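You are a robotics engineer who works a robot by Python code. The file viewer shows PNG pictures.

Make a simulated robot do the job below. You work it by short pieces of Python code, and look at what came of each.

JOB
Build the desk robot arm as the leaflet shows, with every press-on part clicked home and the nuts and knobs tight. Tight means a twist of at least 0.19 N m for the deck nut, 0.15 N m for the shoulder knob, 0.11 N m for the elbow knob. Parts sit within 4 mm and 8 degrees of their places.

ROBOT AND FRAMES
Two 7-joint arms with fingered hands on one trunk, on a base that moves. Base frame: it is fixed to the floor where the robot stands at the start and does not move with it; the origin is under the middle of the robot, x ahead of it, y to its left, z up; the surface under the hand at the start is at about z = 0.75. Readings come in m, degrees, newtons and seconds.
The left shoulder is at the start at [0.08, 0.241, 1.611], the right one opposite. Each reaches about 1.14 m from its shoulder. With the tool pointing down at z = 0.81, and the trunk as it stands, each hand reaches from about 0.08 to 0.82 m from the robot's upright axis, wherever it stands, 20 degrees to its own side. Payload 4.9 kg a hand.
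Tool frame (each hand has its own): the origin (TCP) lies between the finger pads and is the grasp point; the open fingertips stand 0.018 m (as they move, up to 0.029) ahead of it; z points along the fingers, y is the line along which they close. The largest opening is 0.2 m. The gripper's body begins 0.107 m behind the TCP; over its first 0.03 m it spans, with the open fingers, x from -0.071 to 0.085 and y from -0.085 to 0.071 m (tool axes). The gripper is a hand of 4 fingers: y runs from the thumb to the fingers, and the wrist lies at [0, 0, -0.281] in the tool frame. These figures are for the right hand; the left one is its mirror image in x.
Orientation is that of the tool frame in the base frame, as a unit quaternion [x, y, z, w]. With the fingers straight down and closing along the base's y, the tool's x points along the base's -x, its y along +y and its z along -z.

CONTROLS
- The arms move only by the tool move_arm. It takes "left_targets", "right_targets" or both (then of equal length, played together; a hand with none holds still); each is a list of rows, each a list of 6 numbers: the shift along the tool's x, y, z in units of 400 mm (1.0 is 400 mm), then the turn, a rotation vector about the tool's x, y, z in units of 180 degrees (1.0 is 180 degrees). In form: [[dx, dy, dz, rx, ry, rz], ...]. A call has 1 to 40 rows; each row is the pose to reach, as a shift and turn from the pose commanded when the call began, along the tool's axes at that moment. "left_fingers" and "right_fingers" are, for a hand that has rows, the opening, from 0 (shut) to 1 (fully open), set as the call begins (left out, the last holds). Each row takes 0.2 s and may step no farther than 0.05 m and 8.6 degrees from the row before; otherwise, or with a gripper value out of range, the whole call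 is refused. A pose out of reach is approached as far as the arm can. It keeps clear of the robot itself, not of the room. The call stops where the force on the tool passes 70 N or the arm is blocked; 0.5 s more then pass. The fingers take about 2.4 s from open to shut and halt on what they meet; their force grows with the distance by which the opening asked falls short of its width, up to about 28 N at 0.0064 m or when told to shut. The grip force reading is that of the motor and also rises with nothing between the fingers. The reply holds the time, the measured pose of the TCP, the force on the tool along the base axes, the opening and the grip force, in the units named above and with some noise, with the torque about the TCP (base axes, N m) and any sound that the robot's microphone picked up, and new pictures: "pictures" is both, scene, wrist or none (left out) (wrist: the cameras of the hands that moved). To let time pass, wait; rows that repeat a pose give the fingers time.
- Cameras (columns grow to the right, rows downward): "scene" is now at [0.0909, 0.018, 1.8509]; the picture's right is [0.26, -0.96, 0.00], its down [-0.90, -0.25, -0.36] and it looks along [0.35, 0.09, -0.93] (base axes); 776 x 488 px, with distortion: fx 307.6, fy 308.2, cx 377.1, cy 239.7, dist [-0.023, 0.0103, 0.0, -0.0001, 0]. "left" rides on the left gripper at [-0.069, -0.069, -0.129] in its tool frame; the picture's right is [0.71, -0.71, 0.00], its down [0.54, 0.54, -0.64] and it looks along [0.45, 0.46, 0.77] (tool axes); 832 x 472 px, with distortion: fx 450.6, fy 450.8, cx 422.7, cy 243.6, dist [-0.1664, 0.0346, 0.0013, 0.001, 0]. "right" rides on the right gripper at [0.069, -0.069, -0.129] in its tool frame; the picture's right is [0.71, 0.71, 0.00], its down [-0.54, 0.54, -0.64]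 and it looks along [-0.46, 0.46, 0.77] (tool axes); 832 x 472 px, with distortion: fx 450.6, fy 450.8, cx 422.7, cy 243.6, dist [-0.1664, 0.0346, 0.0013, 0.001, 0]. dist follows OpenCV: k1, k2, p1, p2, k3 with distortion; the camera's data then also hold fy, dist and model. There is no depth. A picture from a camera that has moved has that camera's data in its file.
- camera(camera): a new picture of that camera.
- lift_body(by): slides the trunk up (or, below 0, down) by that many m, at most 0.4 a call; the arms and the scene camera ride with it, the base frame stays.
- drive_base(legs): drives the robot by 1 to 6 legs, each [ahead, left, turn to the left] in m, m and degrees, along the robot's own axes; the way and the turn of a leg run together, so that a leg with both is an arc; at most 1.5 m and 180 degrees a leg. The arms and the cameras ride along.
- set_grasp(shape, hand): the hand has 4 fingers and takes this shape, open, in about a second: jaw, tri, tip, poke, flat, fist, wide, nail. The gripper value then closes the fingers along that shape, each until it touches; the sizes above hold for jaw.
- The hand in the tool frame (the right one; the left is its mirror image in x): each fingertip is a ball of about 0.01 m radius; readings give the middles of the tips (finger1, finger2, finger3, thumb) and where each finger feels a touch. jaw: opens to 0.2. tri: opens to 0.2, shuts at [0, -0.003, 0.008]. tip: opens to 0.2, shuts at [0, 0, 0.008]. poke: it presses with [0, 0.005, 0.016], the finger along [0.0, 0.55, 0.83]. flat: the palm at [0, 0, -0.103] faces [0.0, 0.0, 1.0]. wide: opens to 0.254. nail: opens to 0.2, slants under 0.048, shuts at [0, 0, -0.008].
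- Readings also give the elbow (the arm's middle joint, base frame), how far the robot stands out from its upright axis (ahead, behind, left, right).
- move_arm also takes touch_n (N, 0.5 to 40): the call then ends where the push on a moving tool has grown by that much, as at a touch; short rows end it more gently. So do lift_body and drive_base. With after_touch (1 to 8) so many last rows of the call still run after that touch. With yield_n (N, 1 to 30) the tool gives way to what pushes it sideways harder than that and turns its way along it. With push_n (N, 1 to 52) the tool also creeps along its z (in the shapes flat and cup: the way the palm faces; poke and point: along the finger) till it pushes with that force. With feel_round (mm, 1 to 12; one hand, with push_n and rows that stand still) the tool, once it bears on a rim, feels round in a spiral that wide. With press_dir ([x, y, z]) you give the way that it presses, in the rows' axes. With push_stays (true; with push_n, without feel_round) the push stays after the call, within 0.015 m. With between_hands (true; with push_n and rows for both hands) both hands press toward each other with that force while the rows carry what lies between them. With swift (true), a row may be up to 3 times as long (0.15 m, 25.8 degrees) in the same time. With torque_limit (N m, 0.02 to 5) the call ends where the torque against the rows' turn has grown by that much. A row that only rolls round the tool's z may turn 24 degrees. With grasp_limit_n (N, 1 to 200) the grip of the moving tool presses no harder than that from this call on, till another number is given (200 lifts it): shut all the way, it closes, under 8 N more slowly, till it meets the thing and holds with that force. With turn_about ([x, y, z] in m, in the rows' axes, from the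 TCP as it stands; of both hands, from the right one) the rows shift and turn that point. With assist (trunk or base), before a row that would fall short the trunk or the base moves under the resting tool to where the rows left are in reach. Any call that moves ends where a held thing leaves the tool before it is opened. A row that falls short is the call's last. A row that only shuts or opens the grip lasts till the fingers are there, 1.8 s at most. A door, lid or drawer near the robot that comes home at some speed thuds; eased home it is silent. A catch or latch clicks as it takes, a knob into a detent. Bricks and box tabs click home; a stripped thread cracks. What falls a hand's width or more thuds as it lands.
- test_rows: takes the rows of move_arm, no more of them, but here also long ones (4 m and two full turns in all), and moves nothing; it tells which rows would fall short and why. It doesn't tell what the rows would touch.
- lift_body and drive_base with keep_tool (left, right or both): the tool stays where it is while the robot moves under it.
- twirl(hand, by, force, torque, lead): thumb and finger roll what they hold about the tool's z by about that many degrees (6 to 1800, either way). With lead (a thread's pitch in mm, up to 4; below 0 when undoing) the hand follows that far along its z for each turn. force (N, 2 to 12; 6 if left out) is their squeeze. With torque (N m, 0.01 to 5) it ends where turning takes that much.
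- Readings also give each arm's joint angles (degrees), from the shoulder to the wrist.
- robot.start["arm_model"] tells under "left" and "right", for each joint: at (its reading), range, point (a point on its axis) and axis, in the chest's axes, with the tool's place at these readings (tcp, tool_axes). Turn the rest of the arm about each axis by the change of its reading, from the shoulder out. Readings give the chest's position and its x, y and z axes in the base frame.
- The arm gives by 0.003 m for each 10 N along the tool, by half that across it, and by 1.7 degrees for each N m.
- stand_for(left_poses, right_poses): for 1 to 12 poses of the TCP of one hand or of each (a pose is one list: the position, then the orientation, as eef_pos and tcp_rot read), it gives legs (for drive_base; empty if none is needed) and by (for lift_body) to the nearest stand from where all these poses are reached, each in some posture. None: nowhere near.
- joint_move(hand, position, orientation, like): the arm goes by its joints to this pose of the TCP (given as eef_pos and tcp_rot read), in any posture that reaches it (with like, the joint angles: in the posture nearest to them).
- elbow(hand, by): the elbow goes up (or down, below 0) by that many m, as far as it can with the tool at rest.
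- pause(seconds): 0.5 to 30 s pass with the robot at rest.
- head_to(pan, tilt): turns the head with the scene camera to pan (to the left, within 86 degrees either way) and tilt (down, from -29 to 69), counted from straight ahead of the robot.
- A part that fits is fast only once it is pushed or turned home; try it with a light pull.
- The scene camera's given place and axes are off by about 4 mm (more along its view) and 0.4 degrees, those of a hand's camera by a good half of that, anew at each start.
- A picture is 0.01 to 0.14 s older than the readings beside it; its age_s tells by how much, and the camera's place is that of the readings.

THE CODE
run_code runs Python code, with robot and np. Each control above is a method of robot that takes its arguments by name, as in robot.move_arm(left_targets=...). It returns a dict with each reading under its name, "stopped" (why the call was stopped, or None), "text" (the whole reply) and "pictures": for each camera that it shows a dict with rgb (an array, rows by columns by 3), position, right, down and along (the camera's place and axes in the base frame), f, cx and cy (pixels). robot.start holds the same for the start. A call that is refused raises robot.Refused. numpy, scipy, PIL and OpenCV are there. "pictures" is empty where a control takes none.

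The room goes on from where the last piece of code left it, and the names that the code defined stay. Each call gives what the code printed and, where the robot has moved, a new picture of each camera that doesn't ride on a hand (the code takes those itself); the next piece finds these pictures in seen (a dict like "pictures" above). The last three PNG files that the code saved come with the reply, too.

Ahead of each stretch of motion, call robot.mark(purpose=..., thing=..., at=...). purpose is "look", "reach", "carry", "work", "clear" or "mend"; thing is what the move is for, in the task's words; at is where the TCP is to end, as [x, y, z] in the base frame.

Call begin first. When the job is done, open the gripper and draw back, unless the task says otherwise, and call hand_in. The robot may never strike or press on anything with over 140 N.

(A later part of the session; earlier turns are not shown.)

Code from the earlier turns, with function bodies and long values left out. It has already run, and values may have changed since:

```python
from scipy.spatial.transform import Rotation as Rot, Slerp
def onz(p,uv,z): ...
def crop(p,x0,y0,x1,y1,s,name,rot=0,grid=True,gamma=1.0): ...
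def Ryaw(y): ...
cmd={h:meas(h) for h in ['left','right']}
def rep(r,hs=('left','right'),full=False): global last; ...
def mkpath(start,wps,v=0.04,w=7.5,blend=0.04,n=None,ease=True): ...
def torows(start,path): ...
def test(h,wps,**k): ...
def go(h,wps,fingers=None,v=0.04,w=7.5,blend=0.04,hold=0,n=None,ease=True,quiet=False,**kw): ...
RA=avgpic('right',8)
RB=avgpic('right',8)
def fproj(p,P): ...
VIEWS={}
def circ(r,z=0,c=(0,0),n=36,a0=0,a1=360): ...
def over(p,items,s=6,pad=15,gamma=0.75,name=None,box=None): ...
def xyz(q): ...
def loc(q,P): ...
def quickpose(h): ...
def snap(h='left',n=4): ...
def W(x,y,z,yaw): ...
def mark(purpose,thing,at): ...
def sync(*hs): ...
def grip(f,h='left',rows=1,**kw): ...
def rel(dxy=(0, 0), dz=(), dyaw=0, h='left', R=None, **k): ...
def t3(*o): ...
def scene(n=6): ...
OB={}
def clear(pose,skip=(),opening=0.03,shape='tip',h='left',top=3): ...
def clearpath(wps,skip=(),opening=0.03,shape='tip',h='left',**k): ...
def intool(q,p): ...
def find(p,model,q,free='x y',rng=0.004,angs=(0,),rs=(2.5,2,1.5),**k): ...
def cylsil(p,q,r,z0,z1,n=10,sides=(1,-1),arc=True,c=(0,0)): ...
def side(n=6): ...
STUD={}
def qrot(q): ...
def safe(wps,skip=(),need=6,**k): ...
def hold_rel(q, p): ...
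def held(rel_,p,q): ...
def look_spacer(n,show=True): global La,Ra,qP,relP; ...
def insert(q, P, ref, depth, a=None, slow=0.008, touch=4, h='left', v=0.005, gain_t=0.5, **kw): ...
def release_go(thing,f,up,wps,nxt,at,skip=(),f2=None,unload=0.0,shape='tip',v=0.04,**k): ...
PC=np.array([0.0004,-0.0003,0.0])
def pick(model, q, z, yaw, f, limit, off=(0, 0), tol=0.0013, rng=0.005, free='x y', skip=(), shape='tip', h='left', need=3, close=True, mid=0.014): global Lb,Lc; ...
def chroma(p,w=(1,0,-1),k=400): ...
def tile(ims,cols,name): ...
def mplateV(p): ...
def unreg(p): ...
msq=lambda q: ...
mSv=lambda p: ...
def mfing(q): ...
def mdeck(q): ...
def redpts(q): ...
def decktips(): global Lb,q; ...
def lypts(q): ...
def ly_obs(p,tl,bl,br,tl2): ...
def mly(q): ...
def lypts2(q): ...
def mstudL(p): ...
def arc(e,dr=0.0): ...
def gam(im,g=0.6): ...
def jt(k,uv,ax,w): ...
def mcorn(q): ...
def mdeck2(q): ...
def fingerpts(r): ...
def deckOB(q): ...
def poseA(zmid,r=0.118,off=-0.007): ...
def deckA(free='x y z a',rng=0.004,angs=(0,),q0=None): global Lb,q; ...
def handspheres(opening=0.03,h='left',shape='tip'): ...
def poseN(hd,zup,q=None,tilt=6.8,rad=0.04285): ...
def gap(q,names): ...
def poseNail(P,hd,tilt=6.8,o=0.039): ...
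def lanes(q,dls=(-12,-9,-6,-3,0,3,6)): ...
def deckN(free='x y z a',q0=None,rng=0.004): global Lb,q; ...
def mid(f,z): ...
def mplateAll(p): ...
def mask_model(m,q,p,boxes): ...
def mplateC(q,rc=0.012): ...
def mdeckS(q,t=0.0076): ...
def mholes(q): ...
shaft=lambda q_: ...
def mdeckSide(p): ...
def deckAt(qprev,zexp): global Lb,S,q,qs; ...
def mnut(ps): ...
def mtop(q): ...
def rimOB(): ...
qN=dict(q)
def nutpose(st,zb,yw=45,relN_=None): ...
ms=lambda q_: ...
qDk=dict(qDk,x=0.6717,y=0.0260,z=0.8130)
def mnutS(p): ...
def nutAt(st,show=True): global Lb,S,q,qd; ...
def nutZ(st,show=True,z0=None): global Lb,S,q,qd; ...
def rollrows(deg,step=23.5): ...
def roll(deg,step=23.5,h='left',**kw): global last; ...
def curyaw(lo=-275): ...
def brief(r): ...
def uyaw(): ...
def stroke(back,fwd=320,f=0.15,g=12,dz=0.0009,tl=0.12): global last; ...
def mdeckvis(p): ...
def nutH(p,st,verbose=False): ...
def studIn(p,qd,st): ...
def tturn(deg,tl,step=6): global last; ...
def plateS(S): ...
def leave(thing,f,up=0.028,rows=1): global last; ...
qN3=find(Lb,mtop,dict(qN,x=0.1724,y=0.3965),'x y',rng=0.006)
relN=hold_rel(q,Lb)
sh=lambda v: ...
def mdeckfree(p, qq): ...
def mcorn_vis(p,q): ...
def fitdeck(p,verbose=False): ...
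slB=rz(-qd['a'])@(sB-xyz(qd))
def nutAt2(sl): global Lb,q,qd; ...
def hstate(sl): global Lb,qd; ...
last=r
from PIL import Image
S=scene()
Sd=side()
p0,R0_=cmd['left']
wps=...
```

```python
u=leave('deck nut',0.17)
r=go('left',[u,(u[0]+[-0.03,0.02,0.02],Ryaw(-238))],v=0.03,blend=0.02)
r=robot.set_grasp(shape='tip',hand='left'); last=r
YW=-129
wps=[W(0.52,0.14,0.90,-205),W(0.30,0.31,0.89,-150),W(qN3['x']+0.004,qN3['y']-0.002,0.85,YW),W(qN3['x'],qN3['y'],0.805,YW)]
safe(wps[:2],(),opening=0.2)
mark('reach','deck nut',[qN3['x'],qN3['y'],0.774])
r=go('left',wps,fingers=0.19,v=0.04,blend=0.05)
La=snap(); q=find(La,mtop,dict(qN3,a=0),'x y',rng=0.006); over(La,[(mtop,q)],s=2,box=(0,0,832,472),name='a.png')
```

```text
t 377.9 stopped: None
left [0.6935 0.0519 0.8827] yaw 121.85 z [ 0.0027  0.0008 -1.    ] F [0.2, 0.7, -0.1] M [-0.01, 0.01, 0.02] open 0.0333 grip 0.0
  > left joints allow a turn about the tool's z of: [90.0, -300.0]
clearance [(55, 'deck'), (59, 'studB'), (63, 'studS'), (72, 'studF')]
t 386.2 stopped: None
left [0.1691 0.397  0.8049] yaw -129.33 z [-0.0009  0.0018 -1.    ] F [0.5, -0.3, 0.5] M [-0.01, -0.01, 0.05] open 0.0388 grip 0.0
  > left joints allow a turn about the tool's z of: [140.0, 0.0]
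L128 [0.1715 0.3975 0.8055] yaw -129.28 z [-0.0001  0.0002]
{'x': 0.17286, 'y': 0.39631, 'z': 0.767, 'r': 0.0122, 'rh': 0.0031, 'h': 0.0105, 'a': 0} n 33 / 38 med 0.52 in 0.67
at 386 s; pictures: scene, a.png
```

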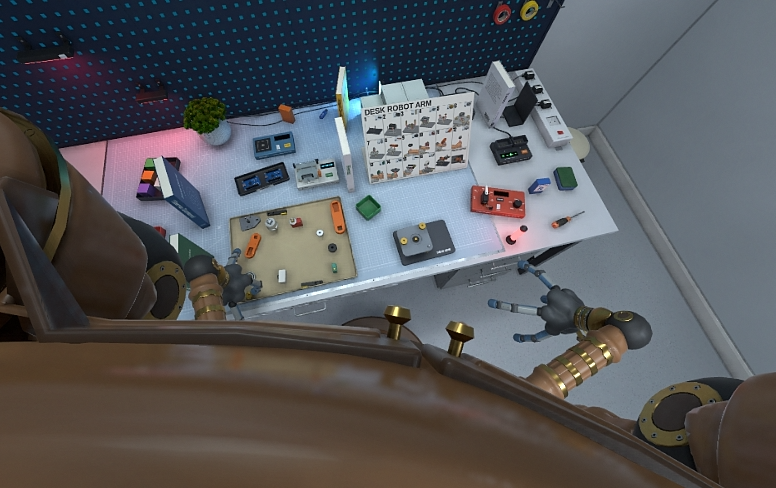

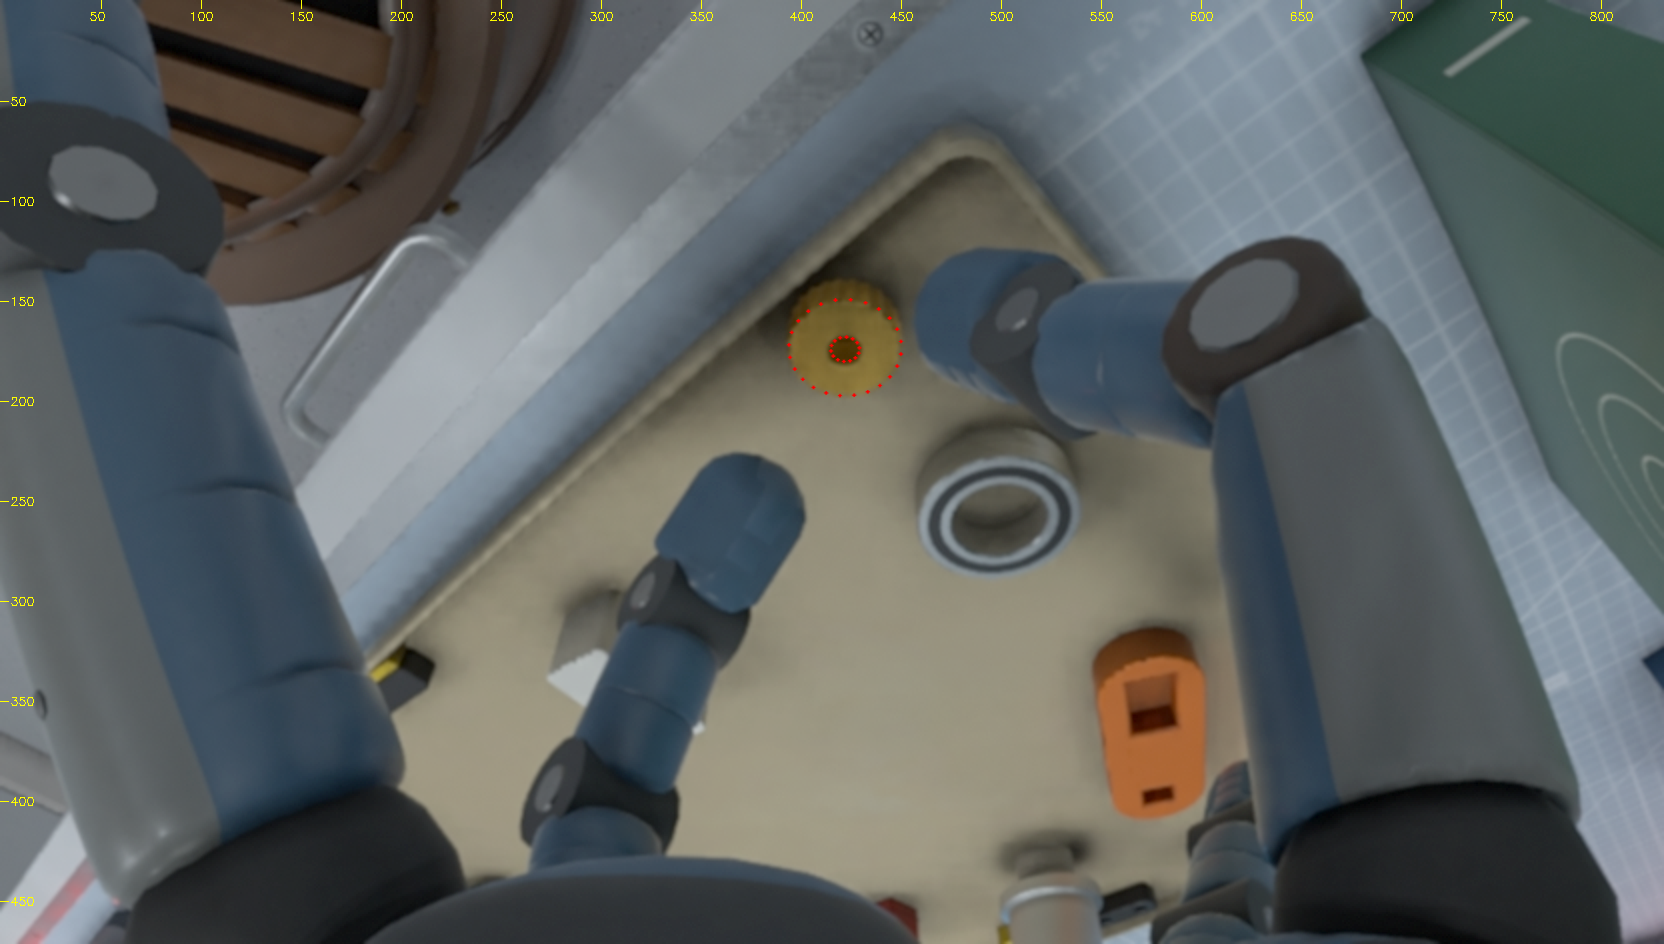

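```python
qN3=q; Lbrg=La; print(last['left_joint angles'],last['left_elbow'])
sync('left'); R=Ryaw(-130); g=xyz(q)-R.apply(PC)
wps=[(np.array([g[0],g[1],0.790]),R),(np.array([g[0],g[1],0.7805]),R)]
safe(wps,('nut3',),need=3,opening=0.038,blend=0.01)
r=go('left',wps,v=0.012,blend=0.01)
Lb=snap(); q=find(Lb,mtop,qN3,'x y',rng=0.003); print(intool(q,Lb)*1000-PC*1000); over(Lb,[(mtop,q)],s=3,box=(240,70,620,370),name='a.png')
```

```text
[11.4, -29.1, 30.9, 103.8, 14.7, -78.7, -101.4] [-0.0071, 0.0413, 1.2048]
clearance [(8, 'rim'), (14, 'fore'), (32, 'brg'), (50, 'greenbook')]
t 388.1 stopped: None
left [0.1732 0.3949 0.7784] yaw -129.84 z [ 0.0028  0.0035 -1.    ] F [0.2, -0.8, 0.3] M [0.0, 0.0, -0.01] open 0.0388 grip 0.1
  > left joints allow a turn about the tool's z of: [150.0, 0.0]
L129 [0.1737 0.3941 0.7787] yaw -129.96 z [0.0044 0.0035]
{'x': 0.17158, 'y': 0.39513, 'z': 0.767, 'r': 0.0122, 'rh': 0.0031, 'h': 0.0105, 'a': 0} n 32 / 38 med 0.34 in 0.78
[-0.9787 -2.0011 11.6601]
at 388 s; pictures: scene, a.png
```

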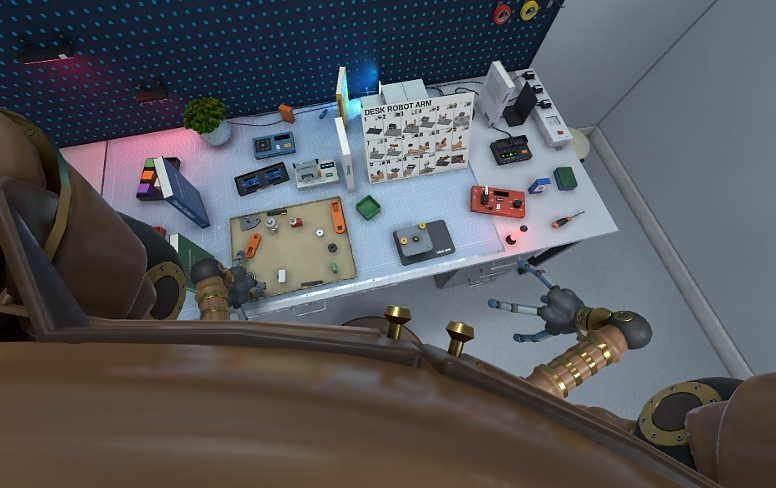

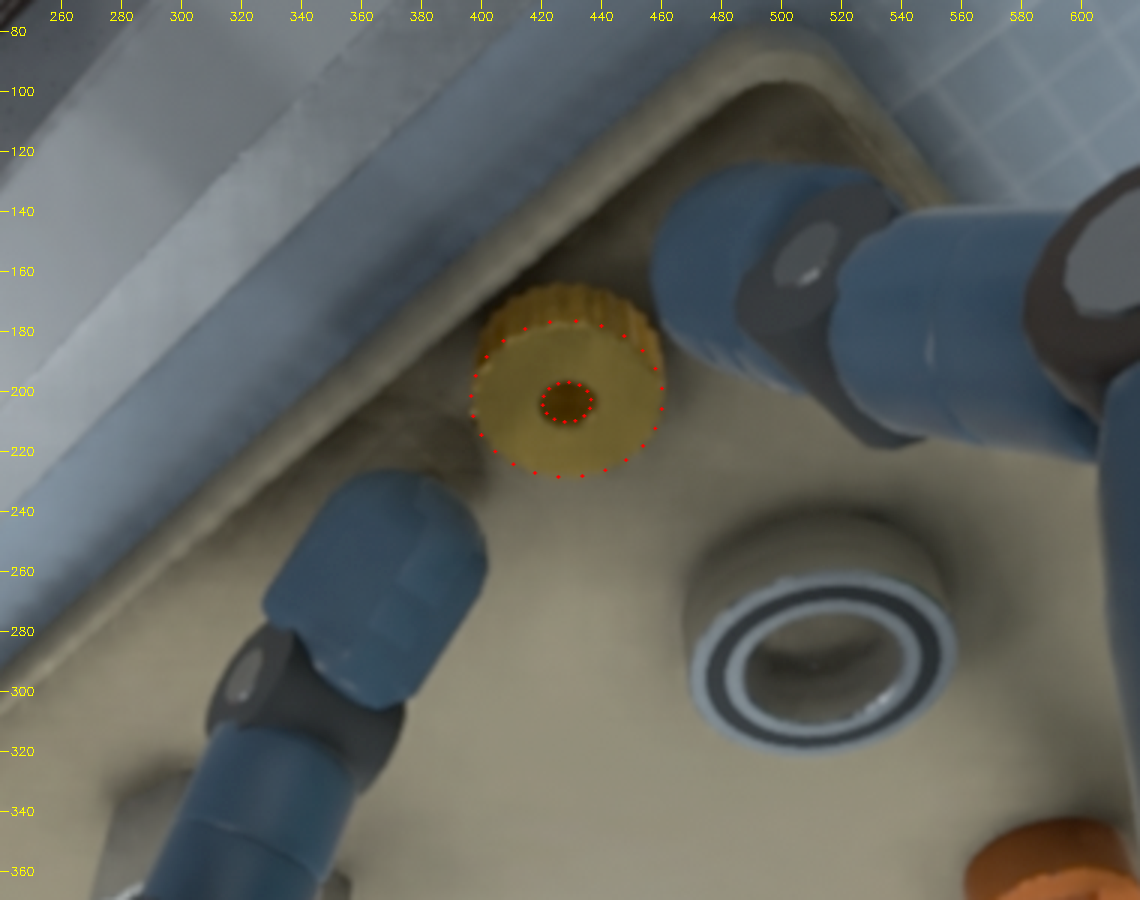

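```python
rows=[[-0.0007/0.4,-0.0016/0.4,z/0.4,0,0,0] for z in (0.002,0.004,0.006,0.0075)]
r=robot.move_arm(left_targets=rows,touch_n=2.5); rep(r,['left']); sync('left')
Lb=snap(); q=find(Lb,mtop,q,'x y',rng=0.003); print(intool(q,Lb)*1000-PC*1000); over(Lb,[(mtop,q)],s=3,box=(240,70,620,370),name='a.png')
```

```text
t 389.6 stopped: stopped in row 4 (left hand): the force on the tool changed by as much as was asked; the commanded pose now lies on the row's line, as far along as the tool got
left [0.1708 0.3952 0.773 ] yaw -129.84 z [ 0.0028  0.0035 -1.    ] F [0.3, -0.3, 0.8] M [-0.01, 0.01, -0.02] open 0.0388 grip 0.1
  > left_touch: [-, [-0.0055, 0.0268, 0.0187], -, [-0.0036, -0.0301, 0.0195]]
  > left joints allow a turn about the tool's z of: [150.0, -10.0]
  > stopped in row 4 (left hand): the force on the tool changed by as much as was asked; the commanded pose now lies on the row's line, as far along as the tool got
L130 [0.1718 0.3949 0.7745] yaw -129.92 z [0.0036 0.0032]
{'x': 0.17265, 'y': 0.39552, 'z': 0.767, 'r': 0.0122, 'rh': 0.0031, 'h': 0.0105, 'a': 0} n 33 / 38 med 0.24 in 0.85
[0.5737 0.4992 7.4848]
at 390 s; pictures: scene, a.png
```

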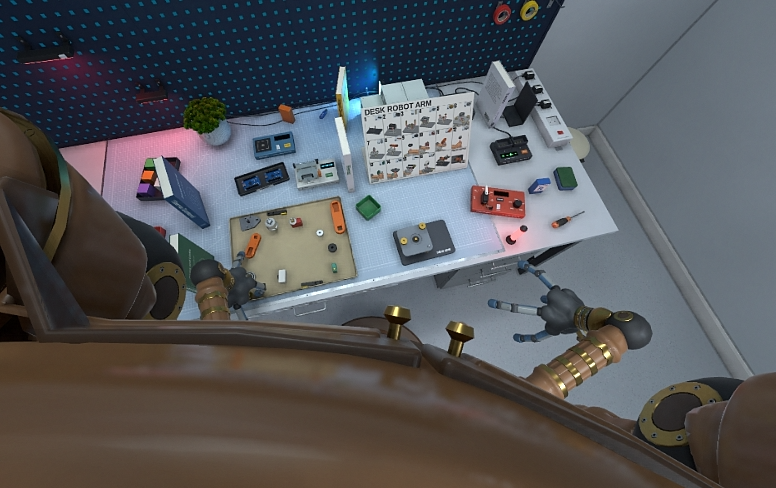

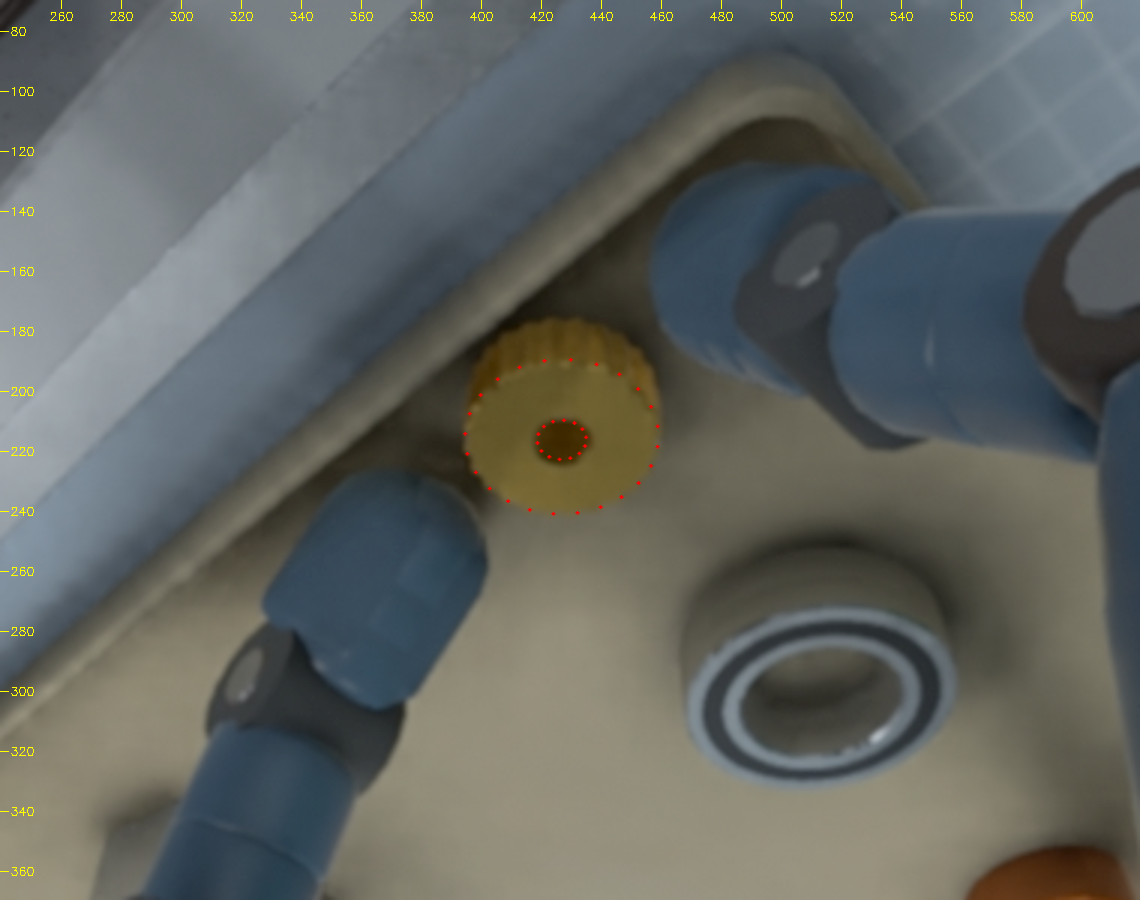

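```python
r=robot.move_arm(left_targets=[[0.0003/0.4,0.0002/0.4,-0.0003/0.4,0,0,0]],left_fingers=0.0,grasp_limit_n=7); rep(r,['left']); 
if r['left_grip_force']<5: r=grip(0,grasp_limit_n=7); last=r
print(r['left_fingertips'])
Lc=snap(); q=find(Lc,mtop,q,'x y',rng=0.003); print(intool(q,Lc)*1000); over(Lc,[(mtop,q)],s=3,box=(240,70,620,370),name='a.png')
relN=hold_rel(dict(q,a=0,tx=0,ty=0),Lc)
```

```text
t 390.2 stopped: None
left [0.1709 0.3955 0.7733] yaw -129.84 z [ 0.0028  0.0035 -1.    ] F [0.2, 0.5, 2.0] M [0.02, 0.06, 0.0] open 0.0232 grip 0.1
  > left_touch: [-, [-0.0036, 0.018, 0.0162], -, [-0.0022, -0.0192, 0.0168]]
  > left joints allow a turn about the tool's z of: [150.0, -10.0]
t 390.9 stopped: None
left [0.1709 0.3955 0.7728] yaw -129.84 z [ 0.0028  0.0035 -1.    ] F [0.0, 0.3, -1.1] M [-0.01, 0.04, 0.0] open 0.0226 grip 6.6
  > left_mean force: [-0.1, -0.17, 1.09]
  > left_touch: [-, [-0.001, 0.0122, 0.0073], -, [0.001, -0.0121, 0.0069]]
  > right_mean force: [-0.27, -0.08, -0.05]
  > left joints allow a turn about the tool's z of: [150.0, -10.0]
[[-0.1362, 0.0002, -0.0065], [0.0001, 0.0192, 0.0069], [0.1368, 0.0002, -0.0063], [0.0002, -0.0189, 0.0071]]
L131 [0.1719 0.3952 0.7743] yaw -129.92 z [0.0036 0.0027]
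{'x': 0.17275, 'y': 0.39543, 'z': 0.767, 'r': 0.0122, 'rh': 0.0031, 'h': 0.0105, 'a': 0} n 30 / 38 med 0.33 in 0.73
[0.6475 0.4732 7.281 ]
at 391 s; pictures: scene, a.png
```

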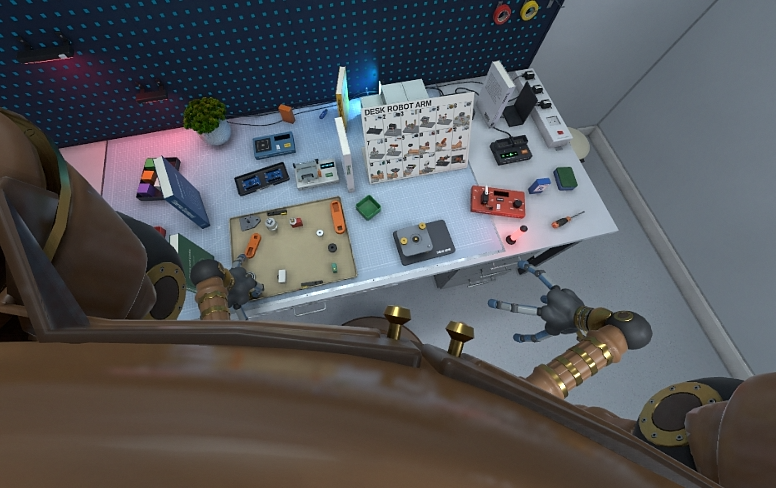

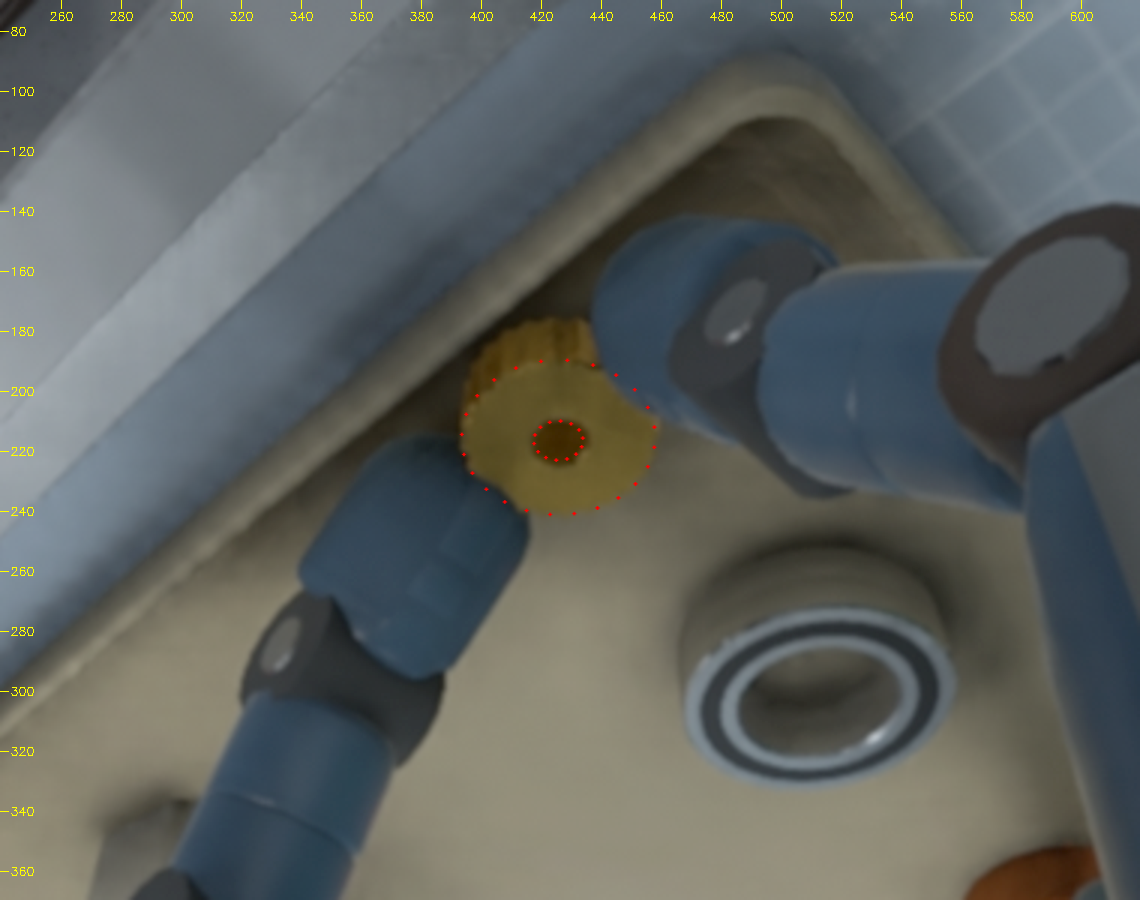

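```python
sync('left'); p0,R0_=cmd['left']; st=STUD['F']
H=nutpose(st,0.822+0.020,45)
wps=[(p0+[0,0,0.012],R0_),(p0+[0.004,-0.003,0.06],R0_),W(0.32,0.27,0.885,-105),W(0.54,0.07,0.89,-10),(H[0]+[0,0,0.018],Ryaw(42)),H]
safe(wps,('nut3',),need=4,opening=0.024,shape='creep',blend=0.03)
path=mkpath(cmd['left'],wps,v=0.035,w=8.2,blend=0.03); print(len(path)); tr=robot.test_rows(left_targets=torows(cmd['left'],path[:40]))['text']; print(tr)
if 'every row' in tr:
    mark('carry','deck nut',H[0]-[0,0,0.025]); OB.pop('nut3')
    r=go('left',wps,v=0.035,w=8.2,blend=0.03)
    La=snap(); qd=fitdeck(La,True); print(loc(qd,[0.0391,-0.0393,0]), 'stud local',Rot.from_euler('z',-qDk['a'],degrees=True).apply(xyz(st)-xyz(qDk)))
    over(La,[(mdeckfree(La,qd),qd)],s=3,box=(240,70,620,370),name='a.png')
```

```text
clearance [(6, 'rim'), (13, 'brg'), (13, 'fore'), (25, 'studF')]
28
every row is in reach
left fingertips at the last pose, as now bent (base frame): [[0.772, 0.07, 0.867], [0.661, -0.012, 0.854], [0.579, -0.123, 0.867], [0.689, -0.04, 0.854]]
t 397.7 stopped: None
left [ 0.6768 -0.0265  0.8615] yaw 44.92 z [-0.0008  0.0018 -1.    ] F [1.0, 0.6, 0.6] M [0.02, -0.02, -0.02] open 0.0218 grip 6.9
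  > left_touch: [-, [-0.0005, 0.013, 0.0076], -, [0.0014, -0.0124, 0.0063]]
  > left joints allow a turn about the tool's z of: [360.0, -10.0]
L132 [ 0.6766 -0.0265  0.8611] yaw 44.89 z [-0.001   0.0007]
{'x': 0.67145, 'y': 0.02281, 'z': 0.81244, 'a': -40.11, 'L': 0.11111, 'W': 0.1059, 'ox': -0.00474, 'rs': 0.02198, 'rh': 0.00377, 'hs': 0.04605, 'rc': 0.01451, 'tx': 0, 'ty': 0} n 124 / 138 med 0.15 in 0.98
[[ 0.676  -0.0324  0.8124]] stud local [ 0.0362 -0.0393  0.009 ]
at 398 s; pictures: scene, a.png
```

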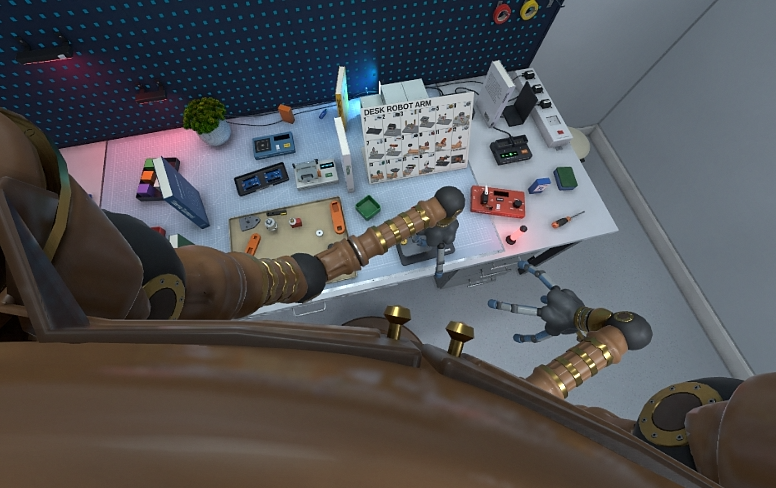

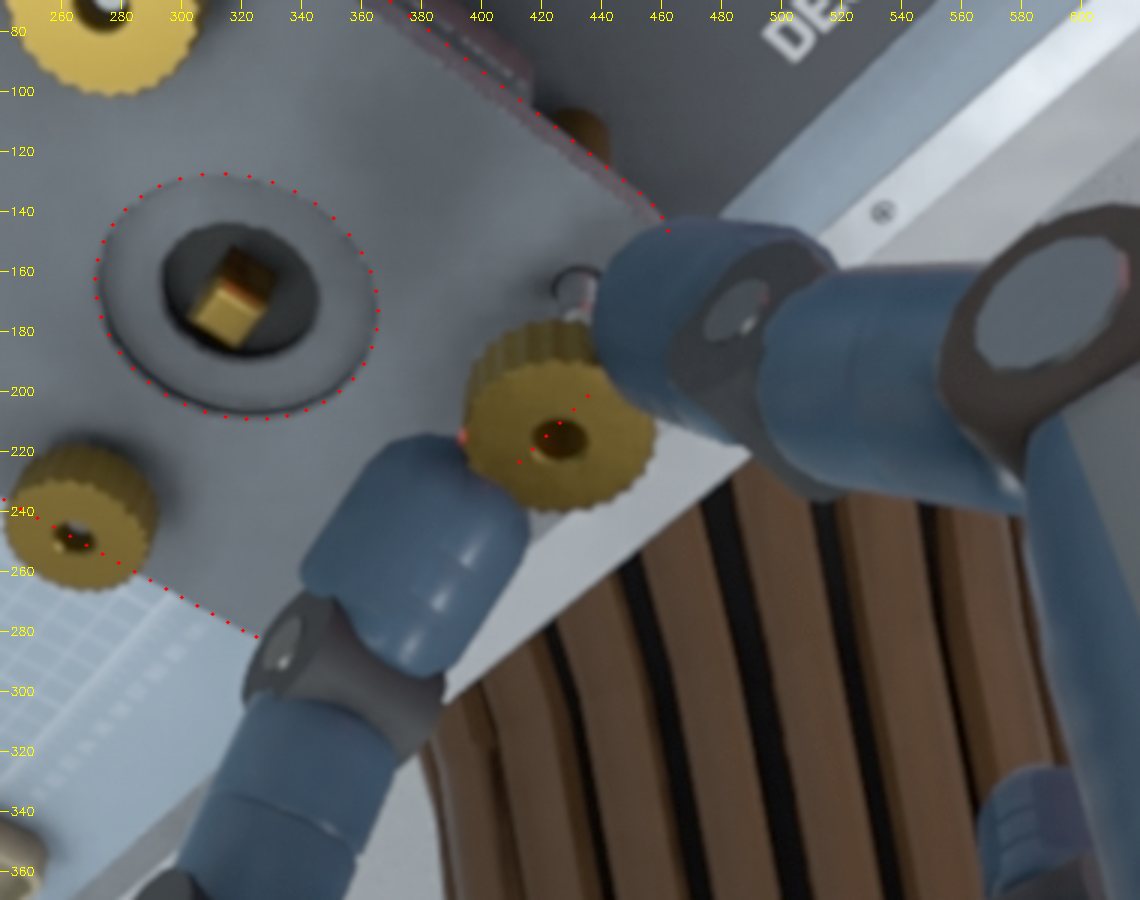

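```python
slF=np.array([0.0360,-0.0392,0])
sp=loc(qd,slF)[0]; qs=dict(x=sp[0],y=sp[1],z=sp[2],a=0,r=0.00377)
mh=lambda q:circ(q['r'],0,n=24)
ms_=lambda q:cylsil(La,q,0.0029,0.009,0.0,n=5)
I1=over(La,[(mh,qs),(ms_,qs)],s=20,box=(415,148,455,185))
Sd=side(); uv=fproj(Sd,xyz(st))[0].astype(int); I2=crop(Sd,uv[0]-30,uv[1]-25,uv[0]+30,uv[1]+45,10,None,gamma=0.7)
tile([I1,I2],2,'a.png'); print(uv, fproj(Sd,xyz(st)))
e=nutAt2(slF); tile([I1,I2],2,'a.png')
```

```text
[432 235] [[432.6309 235.1072]]
L133 [ 0.6766 -0.0265  0.8611] yaw 44.89 z [-0.001   0.0007]
{'x': 0.67145, 'y': 0.02282, 'z': 0.81243, 'a': -40.11, 'L': 0.11111, 'W': 0.1059, 'ox': -0.00474, 'rs': 0.02198, 'rh': 0.00377, 'hs': 0.04605, 'rc': 0.01451, 'tx': 0, 'ty': 0} n 125 / 138 med 0.15 in 0.97
nut top from the stud foot mm [ 2.4303  3.6479 41.3938]
at 398 s; pictures: a.png
```

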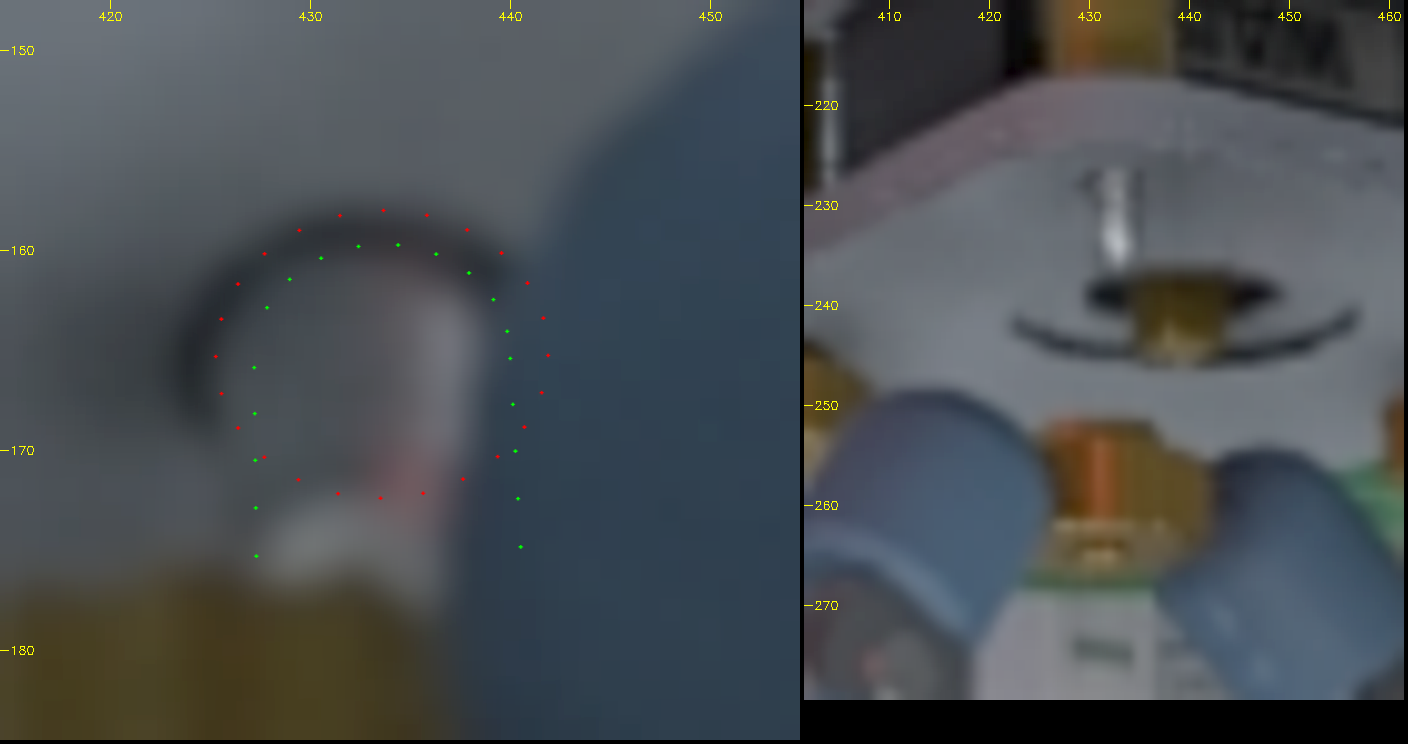

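```python
uv=fproj(La,sp)[0]+[-1.4,0.3]; P=onz(La,uv,qd['z']); slF=Rot.from_euler('z',-qd['a'],degrees=True).apply(P-xyz(qd)); print(slF)
e=xyz(q)-loc(qd,slF)[0]; print(e*1000)
sync('left'); dz=0.009+0.0025+0.0135-e[2]
r=rel(-e[:2],[dz*0.6,dz],v=0.01,blend=0.005)
e=nutAt2(slF); I1=Image.open('a.png').copy()
Sd=side(); uv=fproj(Sd,xyz(st))[0].astype(int); I2=crop(Sd,uv[0]-30,uv[1]-25,uv[0]+30,uv[1]+45,10,None,gamma=0.7); tile([I1,I2],2,'a.png')
```

```text
[ 0.0355 -0.0388  0.    ]
[ 2.596   3.0226 41.3938]
t 399.0 stopped: None
left [ 0.6723 -0.0304  0.8461] yaw 44.92 z [-0.0008  0.0018 -1.    ] F [0.5, 0.1, -0.3] M [0.02, -0.02, 0.0] open 0.0222 grip 6.8
  > left_touch: [-, [0.0003, 0.0118, 0.0072], -, [0.001, -0.0124, 0.0067]]
  > left joints allow a turn about the tool's z of: [360.0, -10.0]
L134 [ 0.6731 -0.0297  0.8454] yaw 44.95 z [0.0017 0.0006]
{'x': 0.6715, 'y': 0.02299, 'z': 0.81265, 'a': -40.04, 'L': 0.11111, 'W': 0.1059, 'ox': -0.00474, 'rs': 0.02198, 'rh': 0.00377, 'hs': 0.04605, 'rc': 0.01451, 'tx': 0, 'ty': 0} n 110 / 123 med 0.16 in 0.95
nut top from the stud foot mm [-1.4061 -1.0464 25.506 ]
at 399 s; pictures: scene, a.png
```

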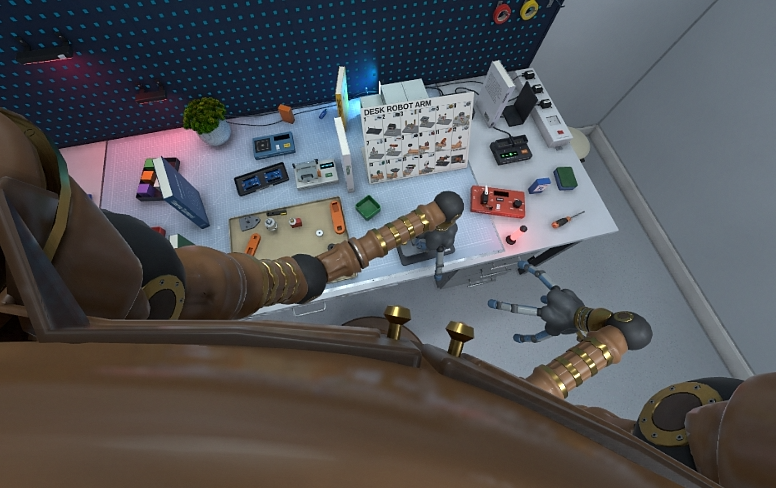

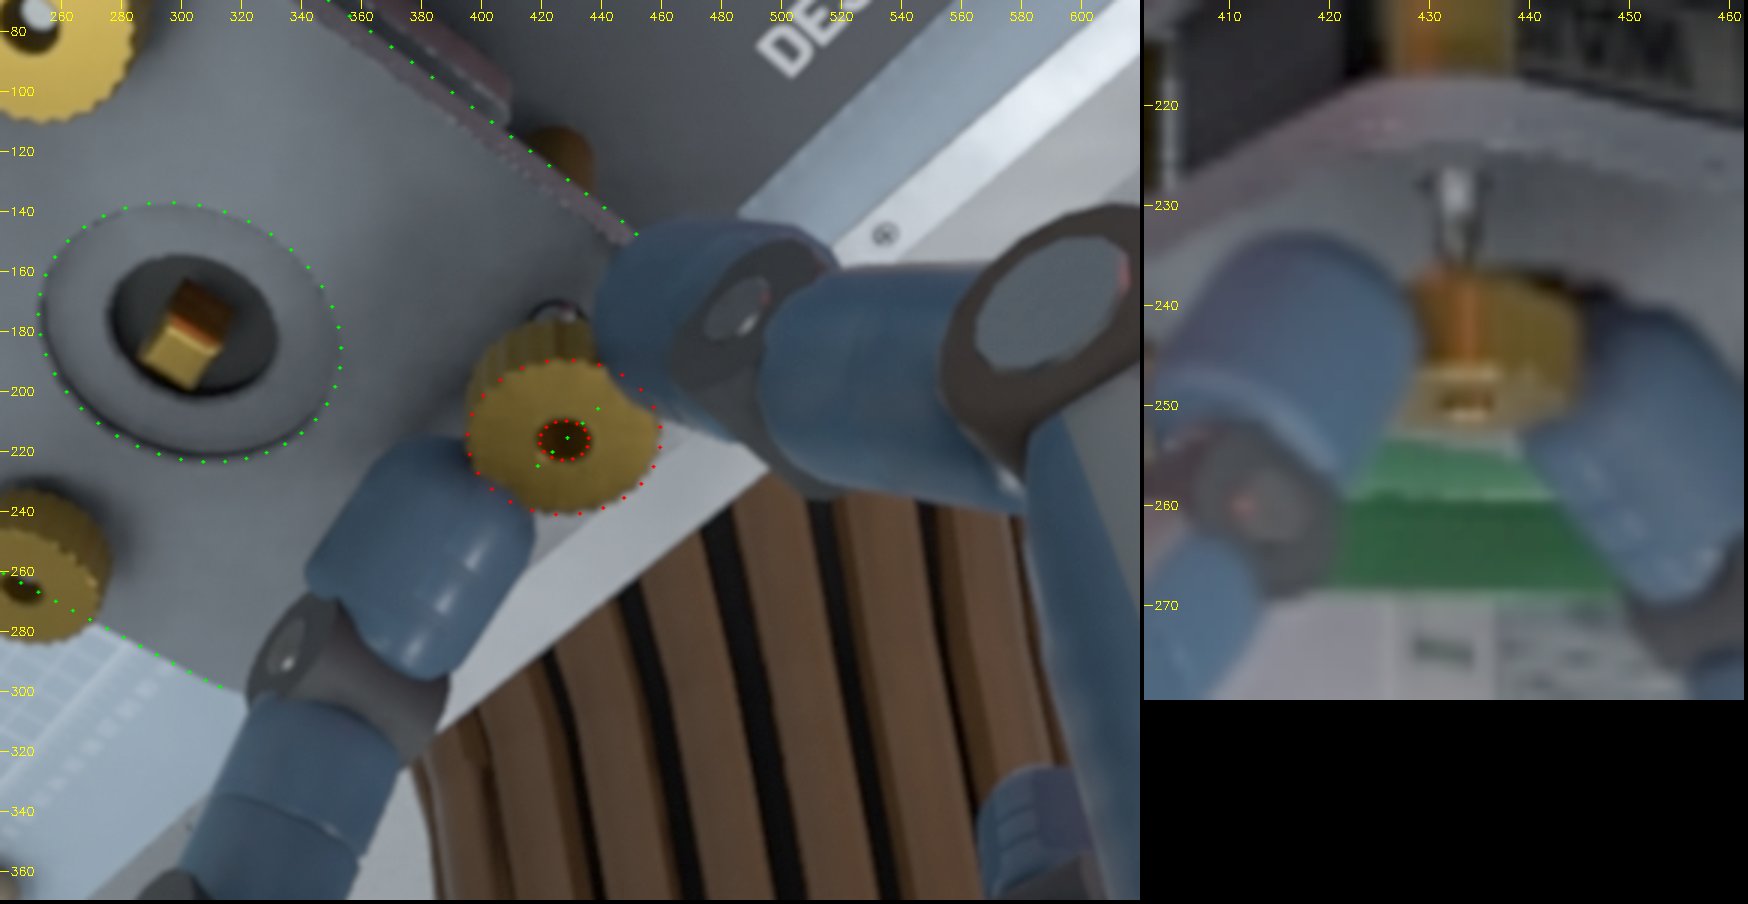

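```python
p0,R0_=cmd['left']
path=[(p0+[0.0009,0.0009,z],R0_) for z in (-0.001,-0.002,-0.004,-0.006,-0.008,-0.010,-0.012)]
r=robot.move_arm(left_targets=torows(cmd['left'],path),touch_n=2.5); rep(r,['left']); sync('left')
e=nutAt2(slF); I1=Image.open('a.png').copy()
Sd=side(); I2=crop(Sd,uv[0]-30,uv[1]-25,uv[0]+30,uv[1]+45,10,None,gamma=0.7); tile([I1,I2],2,'a.png')
```

```text
t 400.9 stopped: stopped in row 7 (left hand): the force on the tool changed by as much as was asked; the commanded pose now lies on the row's line, as far along as the tool got
left [ 0.6721 -0.0285  0.8362] yaw 44.92 z [-0.0008  0.0018 -1.    ] F [-0.2, 0.3, 0.4] M [-0.03, 0.01, -0.01] open 0.0222 grip 6.8
  > left_touch: [-, [-0.0006, 0.0124, 0.0079], -, [-0.0005, -0.0121, 0.0085]]
  > left joints allow a turn about the tool's z of: [360.0, -10.0]
  > stopped in row 7 (left hand): the force on the tool changed by as much as was asked; the commanded pose now lies on the row's line, as far along as the tool got
L135 [ 0.6744 -0.0285  0.8377] yaw 44.86 z [ 0.0009 -0.0011]
{'x': 0.67195, 'y': 0.02351, 'z': 0.81317, 'a': -40.19, 'L': 0.11111, 'W': 0.1059, 'ox': -0.00474, 'rs': 0.02198, 'rh': 0.00377, 'hs': 0.04605, 'rc': 0.01451, 'tx': 0, 'ty': 0} n 101 / 116 med 0.16 in 0.88
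nut top from the stud foot mm [-0.1557  0.1035 17.258 ]
at 401 s; pictures: scene, a.png
```

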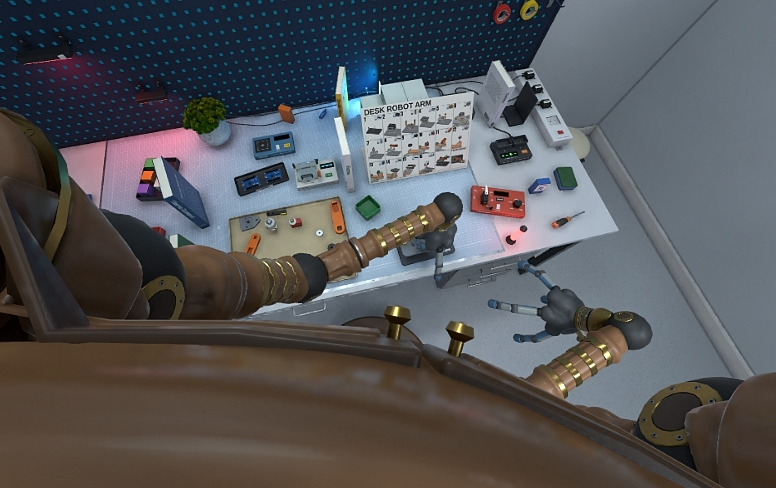

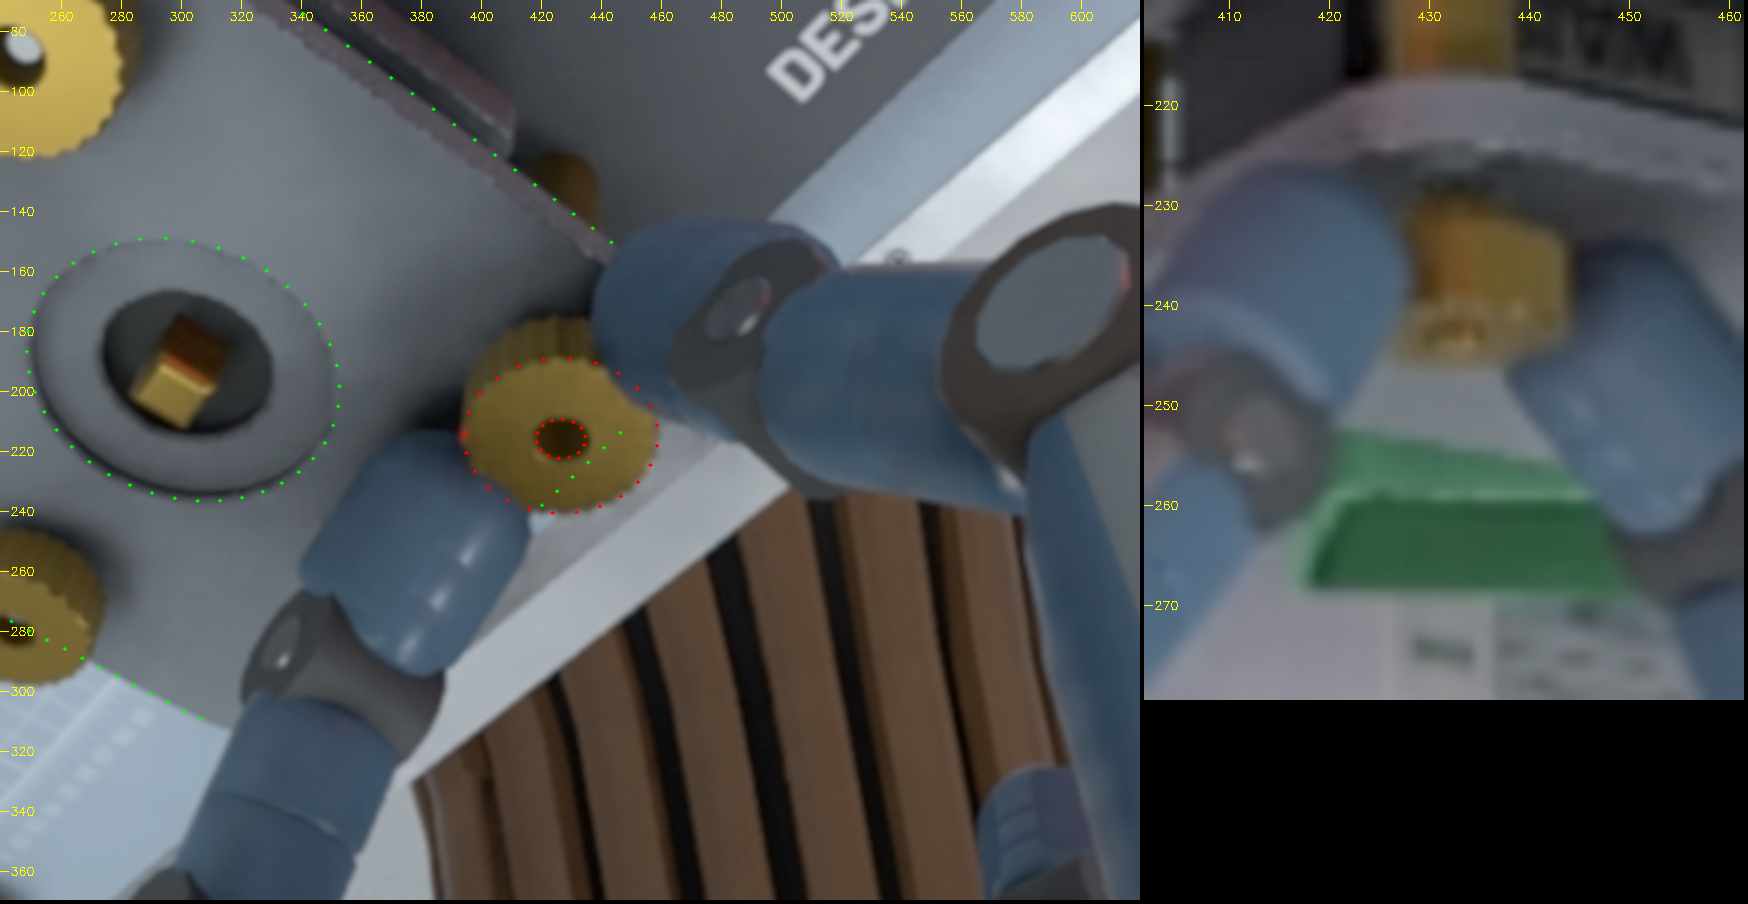

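```python
t=quickpose('left')[0]; mark('work','deck nut',t)
for yw in range(45,-270,-45): print(yw,clear((t,Ryaw(yw)),('studF','deck'),0.024,'creep',top=2),end=' ')
r=roll(305,torque_limit=0.12); print(); brief(r); print(r['left_fingertips'],r['left_elbow']); hstate(slF)
over(Lb,[(mdeckfree(Lb,qd),qd)],s=3,box=(240,70,620,370),name='a.png')
```

```text
45 [(11, 'studB'), (36, 'studS')] 0 [(34, 'studB'), (37, 'studS')] -45 [(18, 'studS'), (22, 'studB')] -90 [(24, 'studS'), (41, 'studB')] -135 [(11, 'studB'), (36, 'studS')] -180 [(34, 'studB'), (37, 'studS')] -225 [(18, 'studS'), (22, 'studB')] 
t 404.2 yaw 99.7 F [0.0, -1.0, 0.6] M [-0.01, 0.0, 0.02] open 0.0211 grip 6.9  []
[[-0.1158, 0.0002, 0.0059], [0.0002, 0.0199, 0.009], [0.1168, 0.0003, 0.0077], [-0.0003, -0.019, 0.0079]] [0.465, 0.2709, 1.3207]
L136 [ 0.6755 -0.0288  0.8372] yaw 99.72 z [-0.0048  0.0028]
   nut top over deck 17.1, TCP over deck 23.8, stud in tool [ 1.1 -0.1]
at 404 s; pictures: scene, a.png
```

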